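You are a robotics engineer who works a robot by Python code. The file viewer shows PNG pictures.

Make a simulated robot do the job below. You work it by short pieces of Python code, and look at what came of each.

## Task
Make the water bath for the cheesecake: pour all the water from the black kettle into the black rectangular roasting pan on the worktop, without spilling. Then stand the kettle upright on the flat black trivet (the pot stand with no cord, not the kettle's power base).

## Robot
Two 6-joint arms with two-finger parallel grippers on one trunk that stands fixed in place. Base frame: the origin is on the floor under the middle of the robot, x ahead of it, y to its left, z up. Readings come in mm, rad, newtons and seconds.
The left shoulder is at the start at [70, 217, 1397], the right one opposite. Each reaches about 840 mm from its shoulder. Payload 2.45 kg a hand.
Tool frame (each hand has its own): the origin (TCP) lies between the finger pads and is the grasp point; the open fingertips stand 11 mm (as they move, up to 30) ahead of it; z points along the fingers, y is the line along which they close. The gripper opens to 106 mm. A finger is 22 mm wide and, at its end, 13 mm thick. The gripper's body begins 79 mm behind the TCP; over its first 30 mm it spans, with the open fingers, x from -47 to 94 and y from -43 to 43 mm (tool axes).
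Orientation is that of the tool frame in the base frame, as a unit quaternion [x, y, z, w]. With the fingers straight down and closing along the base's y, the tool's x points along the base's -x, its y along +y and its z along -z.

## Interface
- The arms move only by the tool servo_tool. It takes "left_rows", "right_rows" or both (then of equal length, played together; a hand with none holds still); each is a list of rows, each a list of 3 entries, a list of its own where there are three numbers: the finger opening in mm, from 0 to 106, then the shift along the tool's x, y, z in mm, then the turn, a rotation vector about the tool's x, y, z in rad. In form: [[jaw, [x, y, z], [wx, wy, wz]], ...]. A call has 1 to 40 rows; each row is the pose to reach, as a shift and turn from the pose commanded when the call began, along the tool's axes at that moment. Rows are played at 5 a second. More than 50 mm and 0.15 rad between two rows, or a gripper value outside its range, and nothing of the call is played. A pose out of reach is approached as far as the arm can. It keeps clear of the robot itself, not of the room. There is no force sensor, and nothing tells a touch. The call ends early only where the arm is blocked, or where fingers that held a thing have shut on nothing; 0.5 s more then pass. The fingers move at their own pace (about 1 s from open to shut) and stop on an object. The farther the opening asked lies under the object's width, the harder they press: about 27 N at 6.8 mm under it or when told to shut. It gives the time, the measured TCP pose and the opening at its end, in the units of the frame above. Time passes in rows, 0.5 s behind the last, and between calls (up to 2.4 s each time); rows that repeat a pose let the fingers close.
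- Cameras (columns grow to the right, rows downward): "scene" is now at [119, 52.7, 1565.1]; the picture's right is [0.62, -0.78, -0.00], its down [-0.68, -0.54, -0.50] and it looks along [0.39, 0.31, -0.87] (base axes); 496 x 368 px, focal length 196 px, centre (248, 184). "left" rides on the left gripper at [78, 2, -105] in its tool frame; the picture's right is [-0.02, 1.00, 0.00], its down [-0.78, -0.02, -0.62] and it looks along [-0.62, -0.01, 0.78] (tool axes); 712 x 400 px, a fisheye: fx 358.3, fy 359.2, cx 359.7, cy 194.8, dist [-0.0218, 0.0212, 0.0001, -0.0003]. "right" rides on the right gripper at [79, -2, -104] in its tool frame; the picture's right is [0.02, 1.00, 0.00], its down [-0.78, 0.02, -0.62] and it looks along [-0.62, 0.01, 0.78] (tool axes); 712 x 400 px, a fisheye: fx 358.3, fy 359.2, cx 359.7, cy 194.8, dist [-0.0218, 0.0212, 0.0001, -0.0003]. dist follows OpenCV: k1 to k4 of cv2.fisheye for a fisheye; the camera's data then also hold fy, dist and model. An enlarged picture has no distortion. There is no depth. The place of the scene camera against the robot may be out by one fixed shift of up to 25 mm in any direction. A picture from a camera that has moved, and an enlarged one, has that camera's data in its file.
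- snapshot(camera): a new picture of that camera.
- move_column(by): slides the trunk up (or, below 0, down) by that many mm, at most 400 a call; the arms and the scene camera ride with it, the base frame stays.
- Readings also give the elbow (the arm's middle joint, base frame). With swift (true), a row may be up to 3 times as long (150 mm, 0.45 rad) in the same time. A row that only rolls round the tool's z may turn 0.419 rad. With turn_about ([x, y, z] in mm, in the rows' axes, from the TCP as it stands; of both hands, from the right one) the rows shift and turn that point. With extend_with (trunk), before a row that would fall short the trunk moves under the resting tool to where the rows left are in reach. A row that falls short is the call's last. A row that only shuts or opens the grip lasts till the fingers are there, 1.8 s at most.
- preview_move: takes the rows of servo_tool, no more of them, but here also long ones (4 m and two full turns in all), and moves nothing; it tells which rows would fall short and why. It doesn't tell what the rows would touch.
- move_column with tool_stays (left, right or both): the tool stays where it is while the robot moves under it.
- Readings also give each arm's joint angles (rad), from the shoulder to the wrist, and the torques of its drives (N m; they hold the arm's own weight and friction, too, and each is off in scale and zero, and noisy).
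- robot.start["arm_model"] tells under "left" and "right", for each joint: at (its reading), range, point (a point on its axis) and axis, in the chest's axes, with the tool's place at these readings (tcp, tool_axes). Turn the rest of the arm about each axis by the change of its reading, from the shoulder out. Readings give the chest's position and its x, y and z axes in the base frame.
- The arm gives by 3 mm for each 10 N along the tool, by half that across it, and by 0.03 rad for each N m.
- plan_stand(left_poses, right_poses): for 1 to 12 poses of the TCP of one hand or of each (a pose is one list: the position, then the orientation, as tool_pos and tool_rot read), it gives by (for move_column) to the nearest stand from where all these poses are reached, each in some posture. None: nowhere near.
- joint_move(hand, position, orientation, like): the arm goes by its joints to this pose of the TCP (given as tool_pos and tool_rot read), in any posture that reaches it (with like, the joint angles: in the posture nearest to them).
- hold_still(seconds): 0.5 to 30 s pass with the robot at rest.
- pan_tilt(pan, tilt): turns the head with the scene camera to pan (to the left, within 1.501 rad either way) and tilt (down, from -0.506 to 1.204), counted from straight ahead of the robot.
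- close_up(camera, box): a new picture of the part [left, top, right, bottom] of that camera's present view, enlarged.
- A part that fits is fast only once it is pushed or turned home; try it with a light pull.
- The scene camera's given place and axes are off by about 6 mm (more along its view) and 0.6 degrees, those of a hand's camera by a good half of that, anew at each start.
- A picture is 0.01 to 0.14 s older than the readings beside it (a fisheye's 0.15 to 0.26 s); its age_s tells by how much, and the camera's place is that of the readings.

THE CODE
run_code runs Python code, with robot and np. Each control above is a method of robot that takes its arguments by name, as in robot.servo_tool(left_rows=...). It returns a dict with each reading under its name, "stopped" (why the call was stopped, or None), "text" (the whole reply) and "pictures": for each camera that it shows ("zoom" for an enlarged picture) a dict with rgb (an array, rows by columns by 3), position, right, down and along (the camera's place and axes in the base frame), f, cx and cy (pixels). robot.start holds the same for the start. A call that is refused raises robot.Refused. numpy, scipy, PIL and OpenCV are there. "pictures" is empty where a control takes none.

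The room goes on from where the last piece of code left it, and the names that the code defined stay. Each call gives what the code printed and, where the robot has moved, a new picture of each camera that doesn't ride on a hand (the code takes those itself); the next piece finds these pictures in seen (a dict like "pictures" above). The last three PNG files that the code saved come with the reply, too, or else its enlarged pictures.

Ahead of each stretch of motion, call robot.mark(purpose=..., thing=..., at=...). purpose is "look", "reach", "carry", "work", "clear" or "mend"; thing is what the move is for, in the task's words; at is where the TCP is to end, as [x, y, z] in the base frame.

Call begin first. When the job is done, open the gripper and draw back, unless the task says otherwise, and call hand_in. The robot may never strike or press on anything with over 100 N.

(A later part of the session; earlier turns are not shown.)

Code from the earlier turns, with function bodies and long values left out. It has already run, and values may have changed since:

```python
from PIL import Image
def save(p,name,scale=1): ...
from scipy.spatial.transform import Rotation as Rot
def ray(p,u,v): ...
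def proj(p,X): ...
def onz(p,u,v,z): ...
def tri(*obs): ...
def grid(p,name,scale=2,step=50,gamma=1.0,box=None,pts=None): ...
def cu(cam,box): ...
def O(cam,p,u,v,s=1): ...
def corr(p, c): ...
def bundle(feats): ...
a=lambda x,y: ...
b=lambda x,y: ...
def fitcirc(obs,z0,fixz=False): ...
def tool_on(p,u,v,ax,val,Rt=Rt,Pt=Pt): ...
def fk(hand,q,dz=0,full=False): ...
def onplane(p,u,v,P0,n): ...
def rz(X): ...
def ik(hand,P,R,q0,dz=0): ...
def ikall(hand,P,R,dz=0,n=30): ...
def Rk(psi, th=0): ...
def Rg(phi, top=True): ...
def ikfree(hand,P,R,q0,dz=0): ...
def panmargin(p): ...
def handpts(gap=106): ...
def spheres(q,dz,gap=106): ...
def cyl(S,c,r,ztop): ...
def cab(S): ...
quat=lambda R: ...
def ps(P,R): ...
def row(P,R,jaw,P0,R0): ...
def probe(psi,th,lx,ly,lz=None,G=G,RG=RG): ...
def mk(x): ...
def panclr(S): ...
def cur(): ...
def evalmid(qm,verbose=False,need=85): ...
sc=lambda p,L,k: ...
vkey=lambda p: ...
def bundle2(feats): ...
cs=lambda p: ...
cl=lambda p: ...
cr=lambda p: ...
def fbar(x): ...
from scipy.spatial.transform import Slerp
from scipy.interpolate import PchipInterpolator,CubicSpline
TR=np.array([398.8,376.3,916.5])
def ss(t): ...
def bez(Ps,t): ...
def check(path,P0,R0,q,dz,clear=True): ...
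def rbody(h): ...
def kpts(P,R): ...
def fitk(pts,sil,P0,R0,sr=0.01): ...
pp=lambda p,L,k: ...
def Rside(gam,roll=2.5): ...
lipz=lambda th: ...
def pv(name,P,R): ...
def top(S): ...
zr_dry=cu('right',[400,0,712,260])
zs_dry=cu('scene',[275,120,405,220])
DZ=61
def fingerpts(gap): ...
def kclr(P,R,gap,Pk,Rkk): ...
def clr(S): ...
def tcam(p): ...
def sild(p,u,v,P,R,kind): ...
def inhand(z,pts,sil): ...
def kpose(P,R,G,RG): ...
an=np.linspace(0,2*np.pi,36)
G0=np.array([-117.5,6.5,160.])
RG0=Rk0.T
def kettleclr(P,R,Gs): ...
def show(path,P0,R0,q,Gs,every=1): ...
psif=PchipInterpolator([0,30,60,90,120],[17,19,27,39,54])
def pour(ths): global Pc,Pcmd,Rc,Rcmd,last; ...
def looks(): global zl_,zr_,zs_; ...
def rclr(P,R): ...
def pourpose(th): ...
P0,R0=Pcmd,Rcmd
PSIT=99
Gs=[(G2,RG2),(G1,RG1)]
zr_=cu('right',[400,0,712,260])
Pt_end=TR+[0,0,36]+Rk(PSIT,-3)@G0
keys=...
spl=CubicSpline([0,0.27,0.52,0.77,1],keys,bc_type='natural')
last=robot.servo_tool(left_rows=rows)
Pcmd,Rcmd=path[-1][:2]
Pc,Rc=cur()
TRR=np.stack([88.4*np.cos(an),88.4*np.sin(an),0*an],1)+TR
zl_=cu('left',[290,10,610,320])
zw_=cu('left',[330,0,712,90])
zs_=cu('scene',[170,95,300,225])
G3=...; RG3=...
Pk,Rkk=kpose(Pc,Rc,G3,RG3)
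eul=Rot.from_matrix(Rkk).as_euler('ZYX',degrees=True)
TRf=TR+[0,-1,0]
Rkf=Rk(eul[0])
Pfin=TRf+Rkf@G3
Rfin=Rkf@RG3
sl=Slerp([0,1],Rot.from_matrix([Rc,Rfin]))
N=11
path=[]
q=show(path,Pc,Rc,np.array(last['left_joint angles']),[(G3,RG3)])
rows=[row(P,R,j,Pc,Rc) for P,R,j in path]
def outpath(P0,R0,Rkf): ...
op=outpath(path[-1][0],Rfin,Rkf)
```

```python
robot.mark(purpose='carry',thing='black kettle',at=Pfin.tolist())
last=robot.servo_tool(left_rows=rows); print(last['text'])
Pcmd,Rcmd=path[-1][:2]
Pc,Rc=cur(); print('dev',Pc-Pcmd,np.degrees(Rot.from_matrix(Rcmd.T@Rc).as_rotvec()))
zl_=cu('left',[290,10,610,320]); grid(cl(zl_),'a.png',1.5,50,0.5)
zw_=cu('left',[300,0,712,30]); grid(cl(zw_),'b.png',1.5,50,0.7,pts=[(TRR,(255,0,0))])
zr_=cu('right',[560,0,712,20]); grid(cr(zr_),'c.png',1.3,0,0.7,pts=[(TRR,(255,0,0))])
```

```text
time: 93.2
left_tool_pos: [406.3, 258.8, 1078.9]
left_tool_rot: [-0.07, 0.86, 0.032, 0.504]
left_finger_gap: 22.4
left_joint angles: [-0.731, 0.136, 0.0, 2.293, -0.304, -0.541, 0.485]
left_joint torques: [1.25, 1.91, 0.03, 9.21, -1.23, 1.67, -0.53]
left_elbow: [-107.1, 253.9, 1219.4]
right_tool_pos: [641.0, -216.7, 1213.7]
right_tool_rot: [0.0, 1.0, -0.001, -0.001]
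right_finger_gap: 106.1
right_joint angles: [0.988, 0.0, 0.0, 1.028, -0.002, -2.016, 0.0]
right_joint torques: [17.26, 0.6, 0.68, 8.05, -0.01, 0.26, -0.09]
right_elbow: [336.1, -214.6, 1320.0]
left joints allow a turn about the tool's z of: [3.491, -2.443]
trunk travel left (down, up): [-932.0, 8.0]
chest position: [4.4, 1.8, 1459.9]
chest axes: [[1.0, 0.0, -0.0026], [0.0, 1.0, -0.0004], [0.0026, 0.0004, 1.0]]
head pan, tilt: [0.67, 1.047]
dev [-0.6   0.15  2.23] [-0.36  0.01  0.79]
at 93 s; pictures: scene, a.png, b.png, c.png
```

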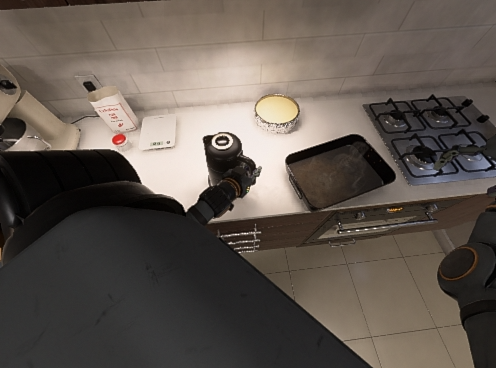

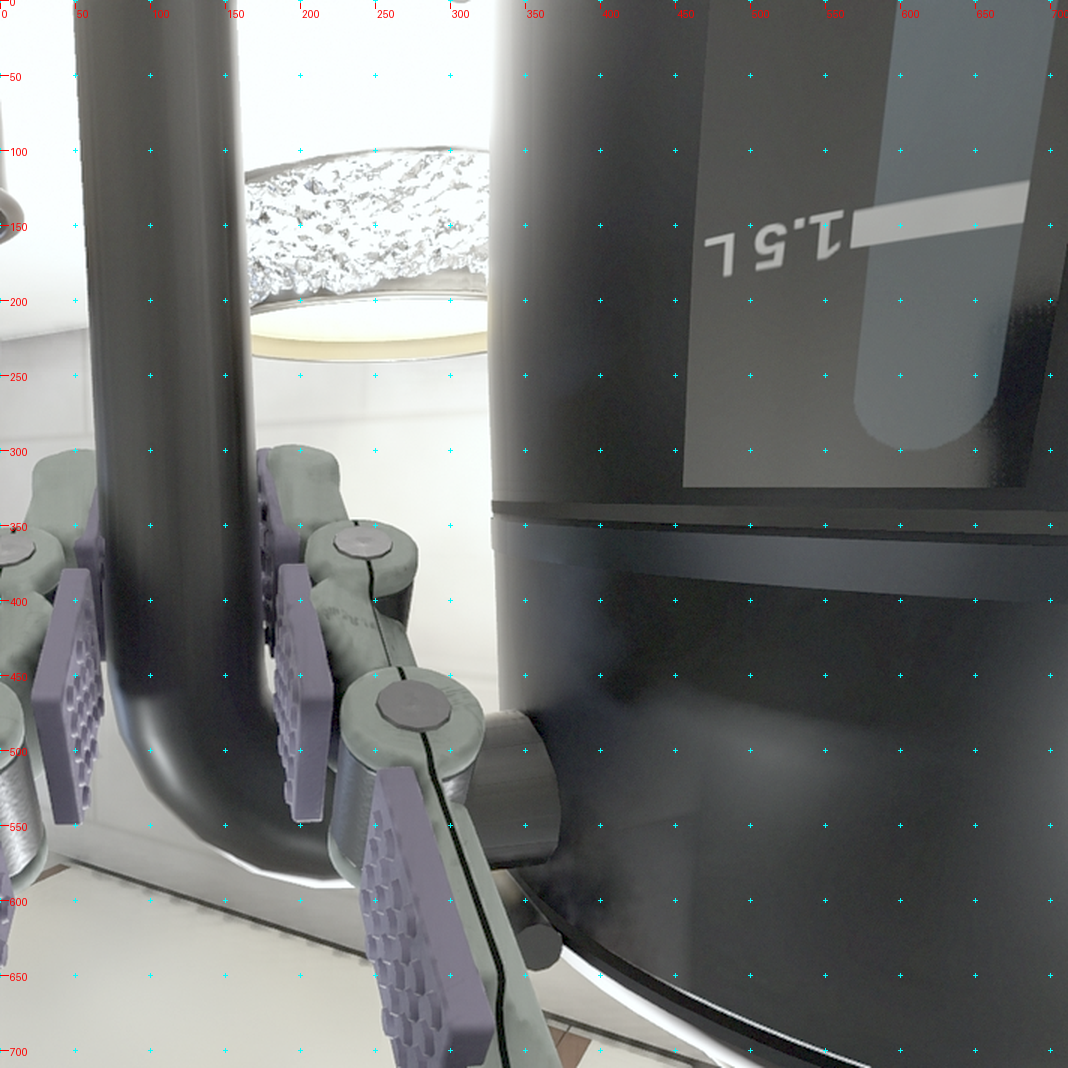

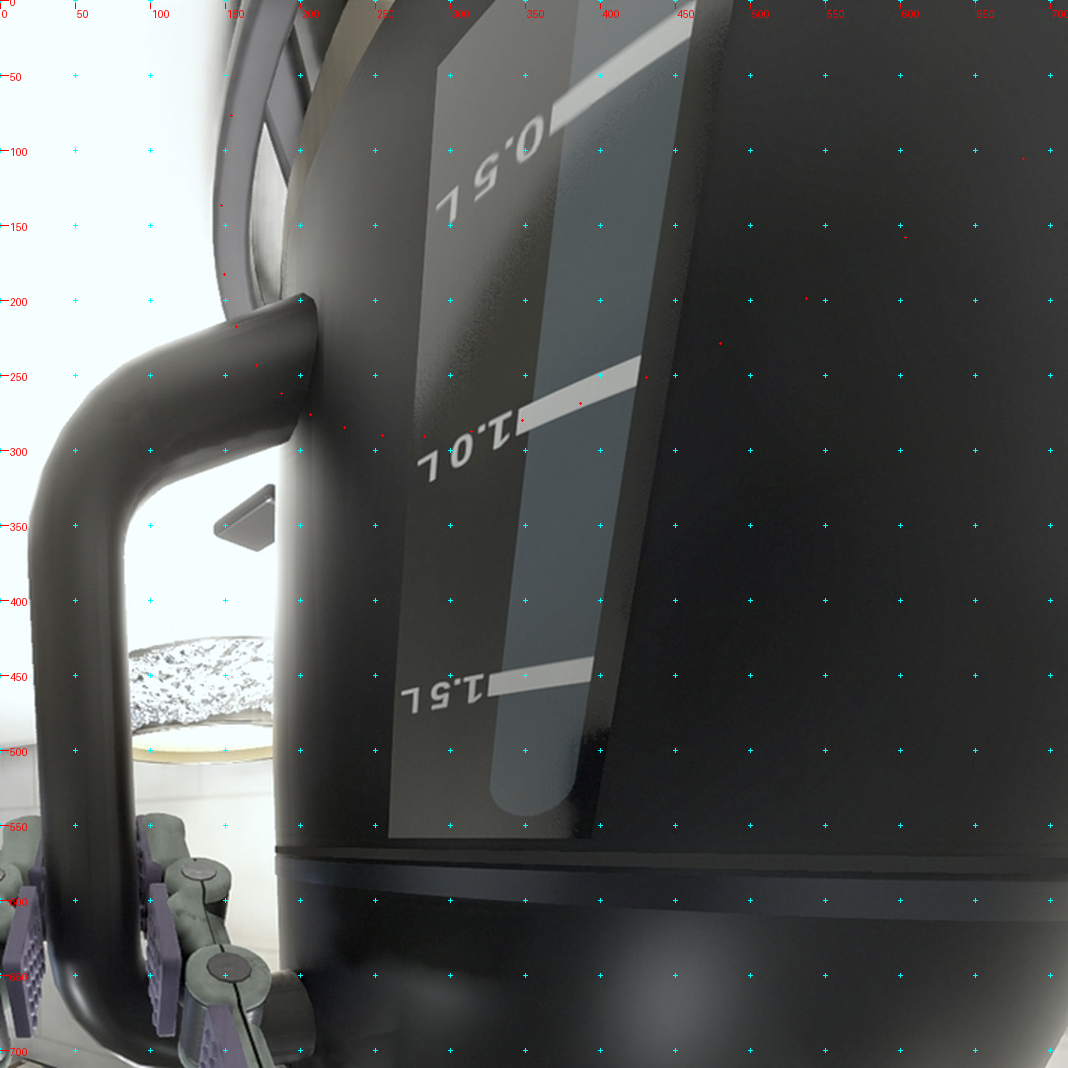

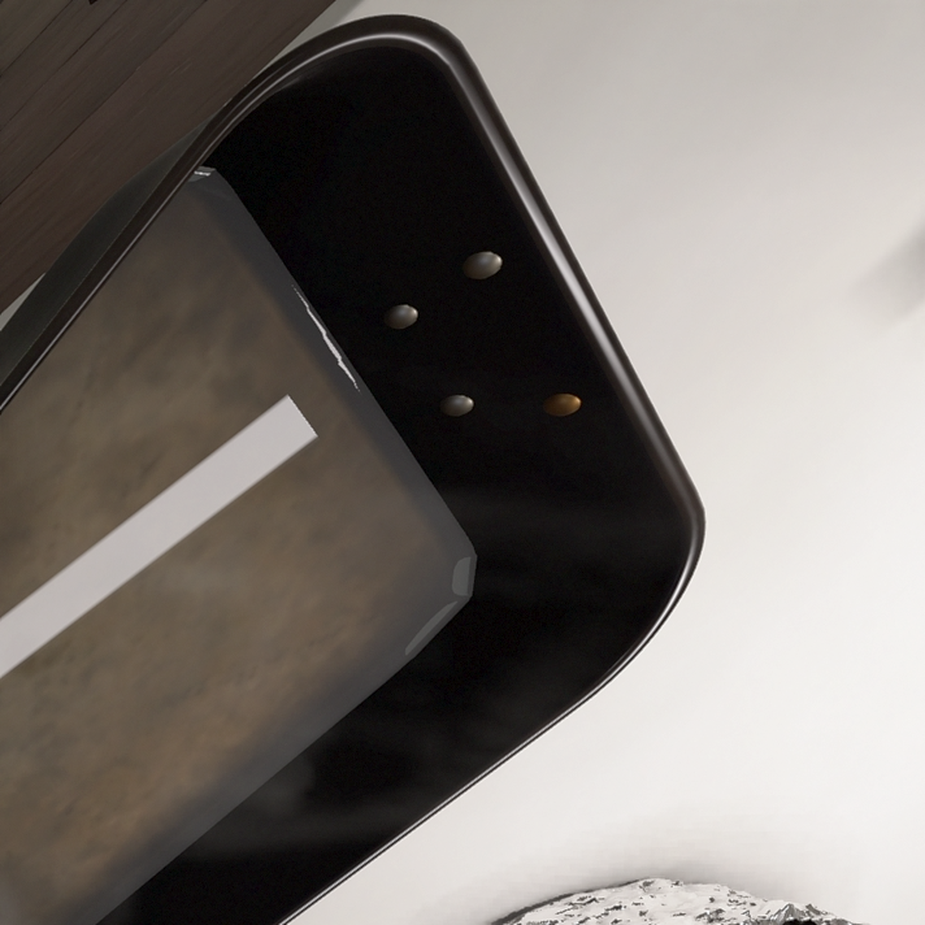

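```python
P0,R0=Pcmd,Rcmd
op=[(P0,R0,28),(P0,R0,38)]; N=13
for i in range(1,N+1):
    t=i/N; u=ss(t)
    op.append((P0+Rkf@bez([[0,0,0],[0,45,3],[0,80,4],[0,102,-14]],u),R0@Rot.from_euler('Y',12*ss((t-0.45)/0.55),degrees=True).as_matrix(),38+22*ss((t-0.6)/0.4)))
check(op,P0,R0,np.array(last['left_joint angles']),DZ); kc=np.array([kclr(P,R,j,TRf,Rkf) for P,R,j in op]); print(kc.T)
rows=[row(P,R,j,P0,R0) for P,R,j in op]
t=robot.preview_move(left_rows=rows)['text']; print(t); assert 'every row' in t and kc[1:].min()>3.5
robot.mark(purpose='clear',thing='black kettle',at=op[-1][0].tolist())
last=robot.servo_tool(left_rows=rows); print(last['text'])
l20=robot.snapshot(camera='left')['pictures']['left']; grid(cl(l20),'a.png',1.6,0,0.6,pts=kpts(TRf,Rkf))
zw_=cu('left',[300,0,680,30]); grid(cl(zw_),'b.png',1.4,0,0.7,pts=[(TRR,(0,0,255))]+kpts(TRf,Rkf))
zs_=cu('scene',[170,90,410,230]); grid(cs(zs_),'c.png',2.2,0,0.7)
```

```text
1 [ 407.  259. 1077.] 28 step 0 0.000 [-0.72  0.15  2.28 -0.29 -0.54  0.5 ] dq 0.02 e 0.0 [125. 358.] 1217.0
2 [ 407.  259. 1077.] 38 step 0 0.000 [-0.72  0.15  2.28 -0.29 -0.54  0.5 ] dq 0.00 e 0.0 [125. 358.] 1217.0
3 [ 405.  258. 1077.] 38 step 2 0.000 [-0.73  0.15  2.28 -0.29 -0.54  0.5 ] dq 0.01 e 0.0 [126. 359.] 1219.0
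4 [ 399.  257. 1077.] 38 step 6 0.000 [-0.75  0.14  2.29 -0.3  -0.53  0.51] dq 0.02 e 0.0 [129. 362.] 1223.0
5 [ 389.  256. 1078.] 38 step 9 0.000 [-0.79  0.14  2.31 -0.32 -0.51  0.52] dq 0.04 e 0.0 [130. 366.] 1229.0
6 [ 378.  255. 1078.] 38 step 11 0.000 [-0.83  0.13  2.33 -0.34 -0.49  0.53] dq 0.04 e 0.0 [131. 370.] 1237.0
7 [ 366.  253. 1078.] 38 step 12 0.000 [-0.88  0.12  2.35 -0.37 -0.46  0.55] dq 0.05 e 0.0 [131. 376.] 1247.0
8 [ 354.  251. 1078.] 38 step 12 0.000 [-0.92  0.1   2.36 -0.39 -0.43  0.56] dq 0.05 e 0.0 [131. 382.] 1257.0
9 [ 342.  250. 1077.] 38 step 12 0.014 [-0.97  0.09  2.38 -0.4  -0.41  0.55] dq 0.04 e 0.0 [132. 383.] 1266.0
10 [ 332.  248. 1075.] 38 step 11 0.031 [-1.    0.09  2.4  -0.37 -0.43  0.53] dq 0.03 e 0.0 [131. 383.] 1273.0
11 [ 323.  247. 1072.] 40 step 9 0.041 [-1.02  0.09  2.42 -0.33 -0.46  0.49] dq 0.04 e 0.0 [129. 383.] 1278.0
12 [ 315.  246. 1069.] 46 step 8 0.044 [-1.03  0.1   2.44 -0.29 -0.51  0.46] dq 0.05 e 0.0 [127. 383.] 1281.0
13 [ 310.  245. 1066.] 52 step 6 0.040 [-1.04  0.1   2.45 -0.26 -0.55  0.44] dq 0.05 e 0.0 [124. 383.] 1283.0
14 [ 307.  245. 1064.] 57 step 4 0.029 [-1.04  0.11  2.46 -0.24 -0.59  0.43] dq 0.04 e 0.0 [123. 383.] 1283.0
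15 [ 306.  245. 1063.] 60 step 1 0.011 [-1.04  0.11  2.46 -0.23 -0.6   0.43] dq 0.01 e 0.0 [122. 383.] 1282.0
[[ 1.1  4.4  5.1  6.7  6.6  7.7 13.8 23.4 33.9 43.9 53.1 61.1 67.3 71.4 72.9]
 [15.5 10.5 10.6 11.3 13.2 17.  20.4 23.7 28.3 33.4 37.2 39.6 40.9 41.4 41.5]]
every row is in reach
time: 98.1
left_tool_pos: [306.7, 244.8, 1063.3]
left_tool_rot: [-0.075, 0.908, 0.021, 0.412]
left_finger_gap: 58.2
left_joint angles: [-1.044, 0.093, 0.0, 2.464, -0.234, -0.593, 0.403]
left_joint torques: [-3.67, 0.26, 0.34, 6.81, -0.04, 1.2, 0.13]
left_elbow: [-171.6, 242.9, 1285.8]
right_tool_pos: [641.6, -217.3, 1214.2]
right_tool_rot: [0.0, 1.0, -0.001, -0.001]
right_finger_gap: 106.1
right_joint angles: [0.99, 0.0, 0.0, 1.023, -0.002, -2.014, 0.0]
right_joint torques: [16.41, 0.6, 0.98, 8.19, 0.13, 0.06, -0.12]
right_elbow: [334.1, -214.9, 1323.2]
left joints allow a turn about the tool's z of: [3.316, -2.618]
trunk travel left (down, up): [-932.0, 8.0]
chest position: [3.6, 0.5, 1459.0]
chest axes: [[1.0, 0.0, -0.0021], [0.0, 1.0, -0.0002], [0.0021, 0.0002, 1.0]]
head pan, tilt: [0.67, 1.047]
at 98 s; pictures: scene, a.png, b.png, c.png
```

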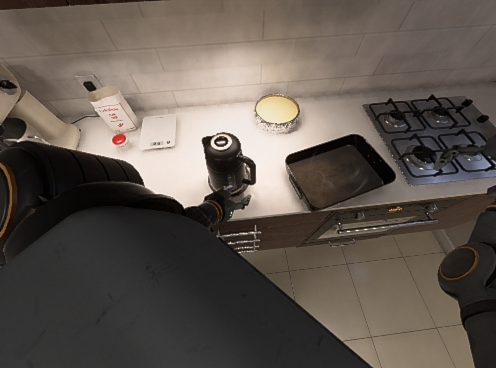

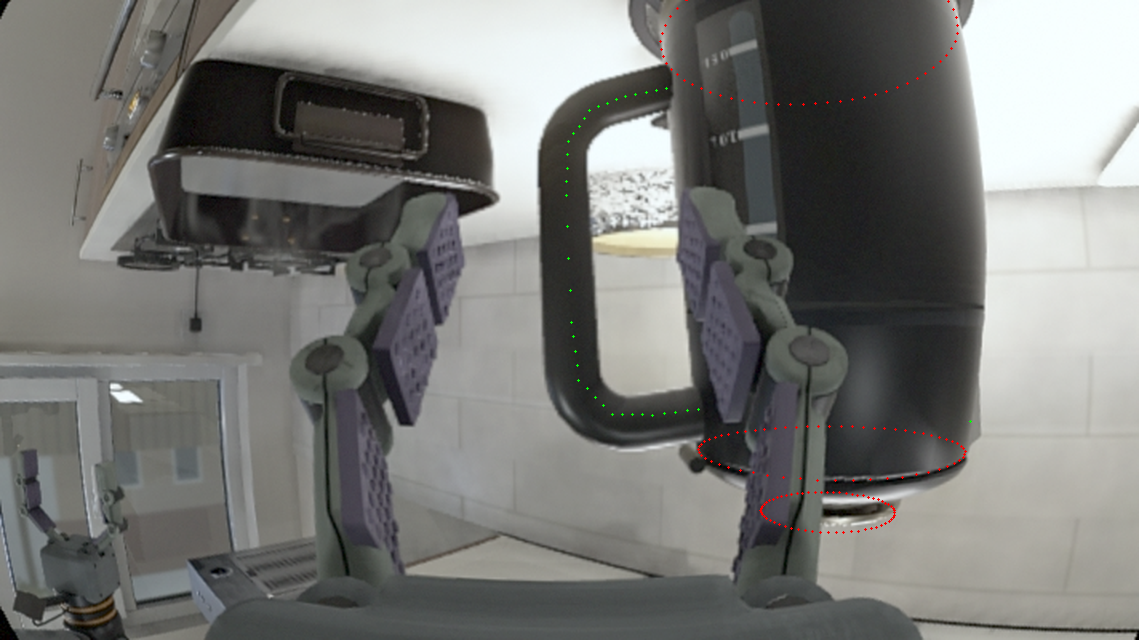

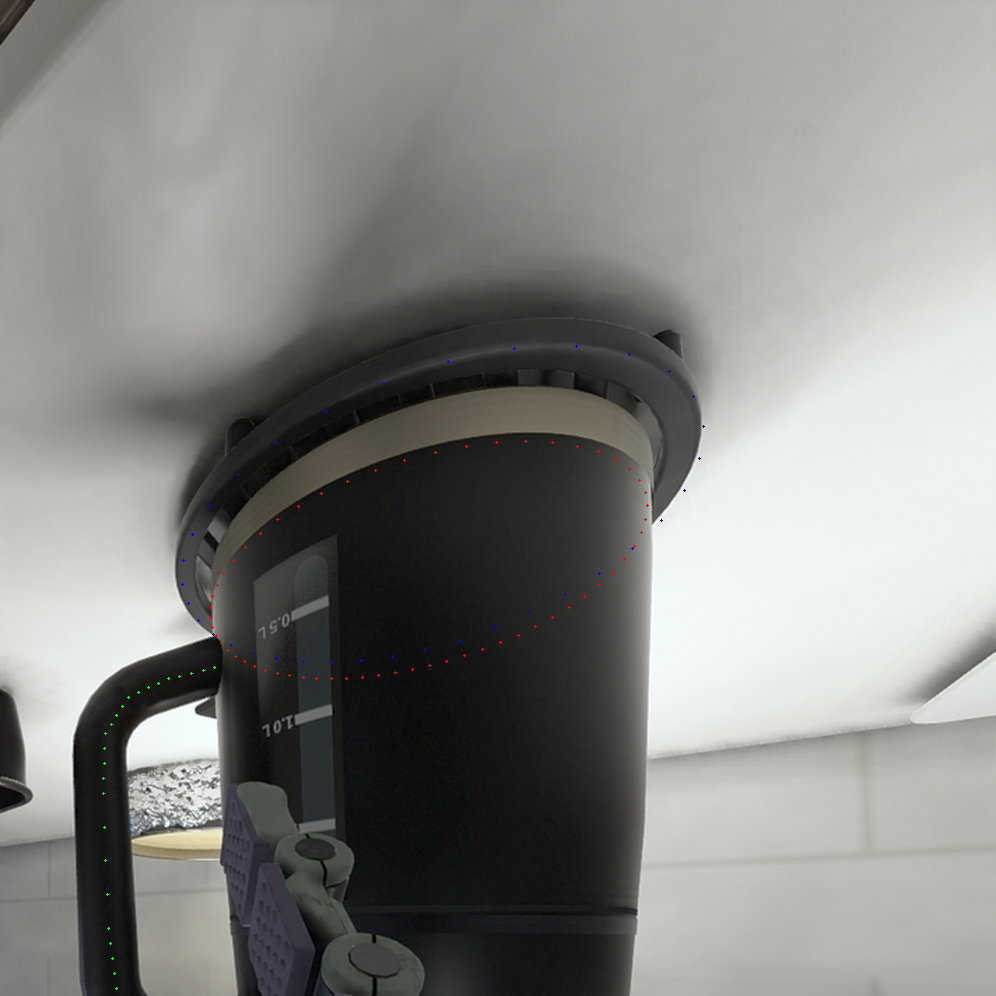

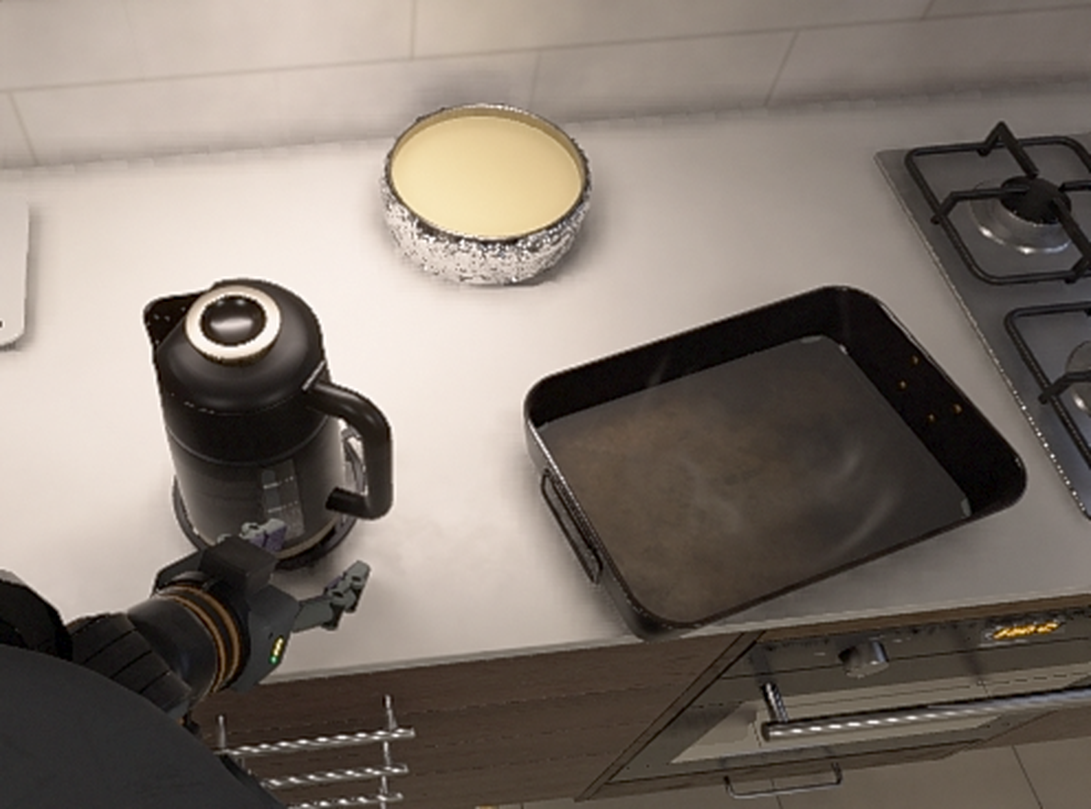

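```python
P0,R0=op[-1][:2]; Wp=P0-R0[:,2]*217
op2=[]
for u in ss(np.arange(1,8)/7):
    D=Rot.from_euler('Z',-30*u,degrees=True).as_matrix(); op2.append((Wp+[3*u,3*u,-6*u]+D@(P0-Wp),D@R0,60))
print([kclr(P,R,j,TRf,Rkf) for P,R,j in op2]); check(op2,P0,R0,np.array(last['left_joint angles']),DZ)
rows=[row(P,R,j,P0,R0) for P,R,j in op2]
t=robot.preview_move(left_rows=rows)['text']; print(t); assert 'every row' in t
robot.mark(purpose='clear',thing='black kettle',at=op2[-1][0].tolist())
last=robot.servo_tool(left_rows=rows); print(last['left_tool_pos'],last['stopped'])
zr_=cu('right',[400,0,712,260]); zs2_=cu('scene',[275,120,405,220])
gm=lambda p:(255*(p['rgb']/255.)**0.6).astype(np.uint8)
Image.fromarray(np.hstack([gm(zr_dry),gm(zr_)])).save('a.png')
Image.fromarray(np.hstack([gm(zs_dry),gm(zs2_)])).resize((1488,552),Image.LANCZOS).save('b.png')
zs_=cu('scene',[140,80,440,300]); grid(cs(zs_),'c.png',2.2,0,0.8)
```

```text
[(np.float64(72.5), np.float64(44.3)), (np.float64(67.5), np.float64(53.1)), (np.float64(63.8), np.float64(67.7)), (np.float64(65.5), np.float64(84.7)), (np.float64(73.9), np.float64(99.2)), (np.float64(83.1), np.float64(110.7)), (np.float64(87.1), np.float64(115.3))]
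1 [ 307.  240. 1062.] 60 step 5 0.029 [-1.03  0.12  2.46 -0.2  -0.6   0.38] dq 0.04 e 0.0 [123. 383.] 1282.0
2 [ 308.  228. 1061.] 60 step 12 0.075 [-1.03  0.12  2.46 -0.1  -0.58  0.26] dq 0.12 e 0.0 [124. 383.] 1282.0
3 [ 308.  212. 1060.] 60 step 16 0.102 [-1.03  0.13  2.45  0.04 -0.57  0.08] dq 0.18 e 0.0 [127. 383.] 1281.0
4 [ 306.  195. 1059.] 60 step 17 0.111 [-1.02  0.13  2.45  0.19 -0.57 -0.11] dq 0.19 e 0.0 [131. 383.] 1280.0
5 [ 303.  179. 1058.] 60 step 16 0.102 [-1.02  0.14  2.44  0.32 -0.59 -0.29] dq 0.17 e 0.0 [130. 383.] 1280.0
6 [ 299.  168. 1057.] 60 step 12 0.075 [-1.02  0.15  2.44  0.41 -0.61 -0.41] dq 0.12 e 0.0 [129. 383.] 1279.0
7 [ 298.  164. 1057.] 60 step 5 0.029 [-1.02  0.15  2.44  0.45 -0.62 -0.45] dq 0.05 e 0.0 [128. 383.] 1279.0
every row is in reach
[296.9, 162.8, 1055.4] None
at 100 s; pictures: scene, a.png, b.png, c.png
```

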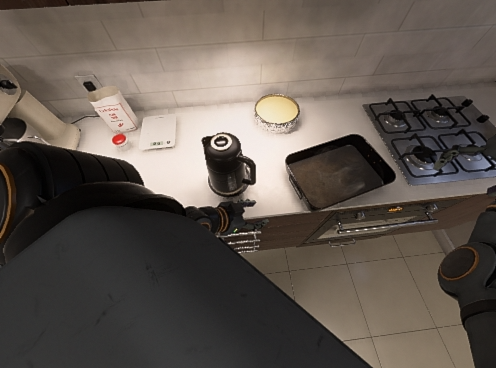

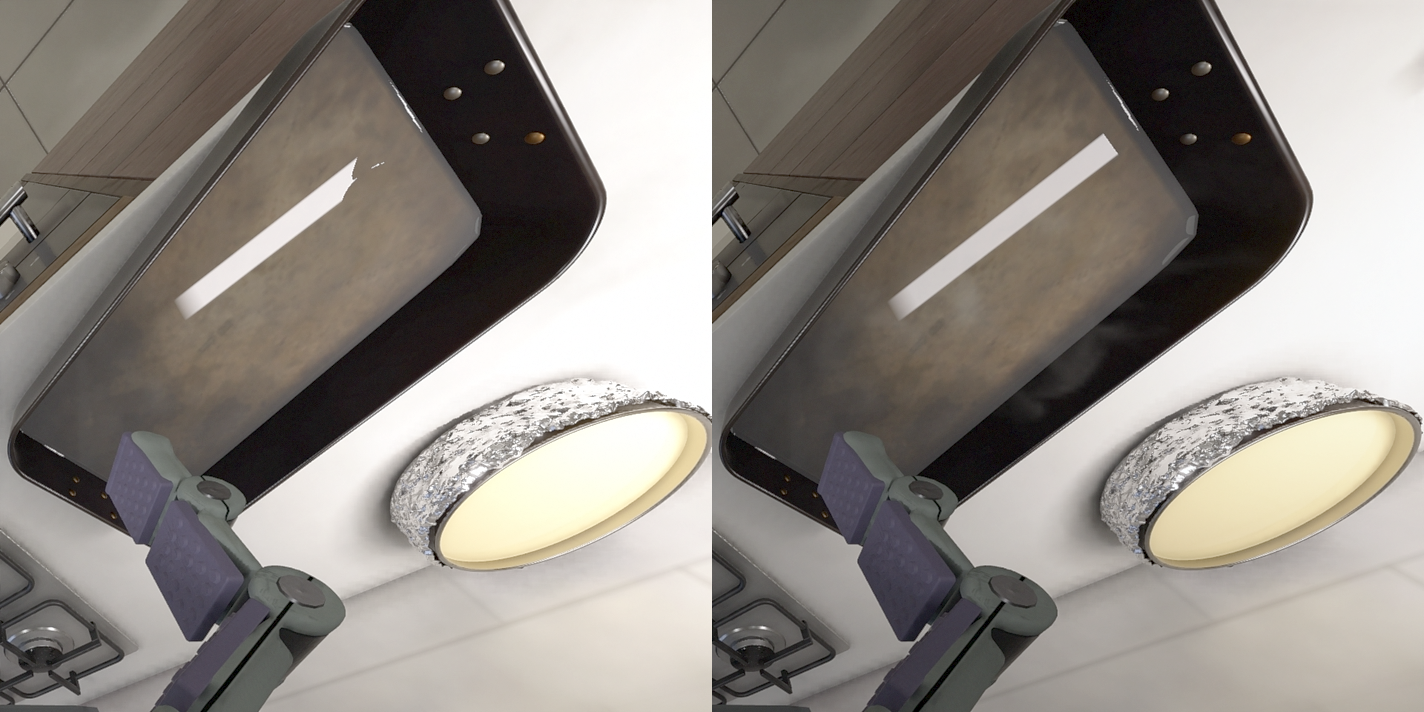

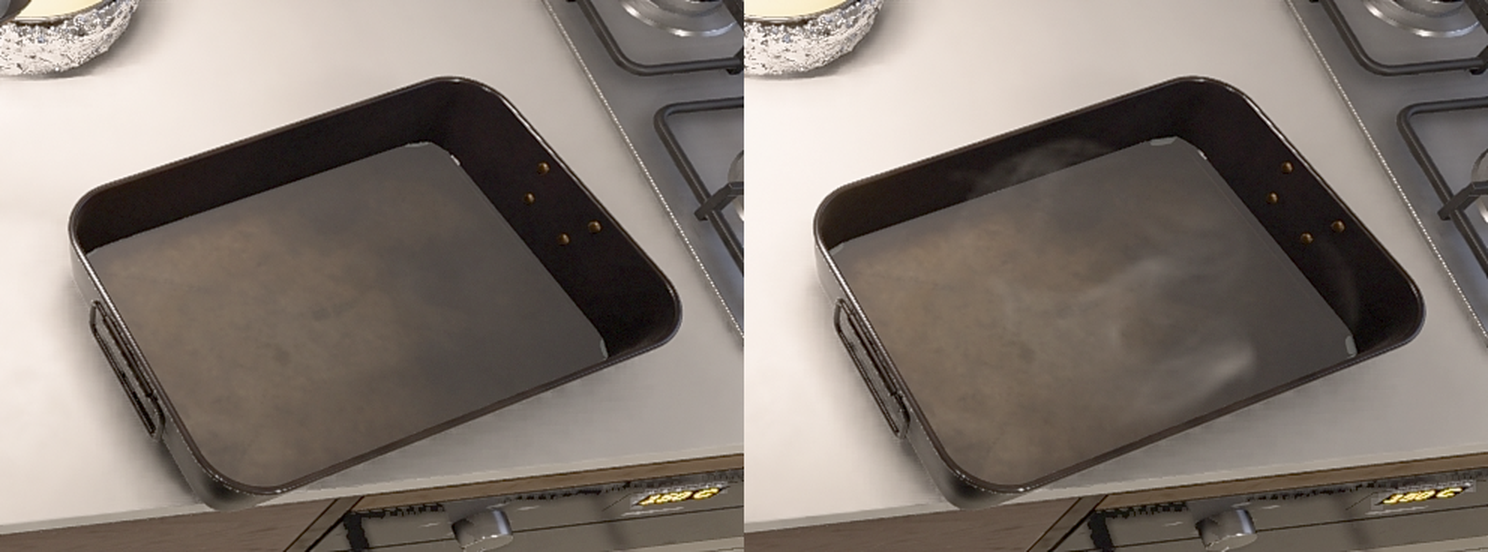

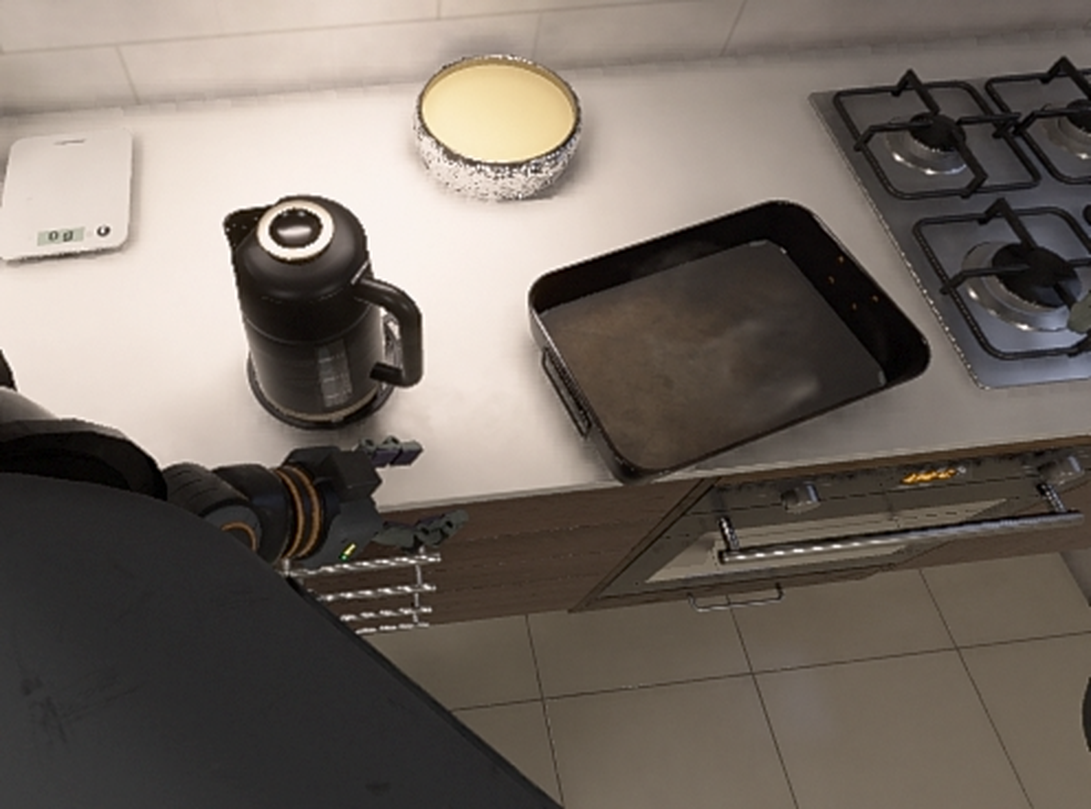

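Request:
hand_in()

```text
Handed in.
```

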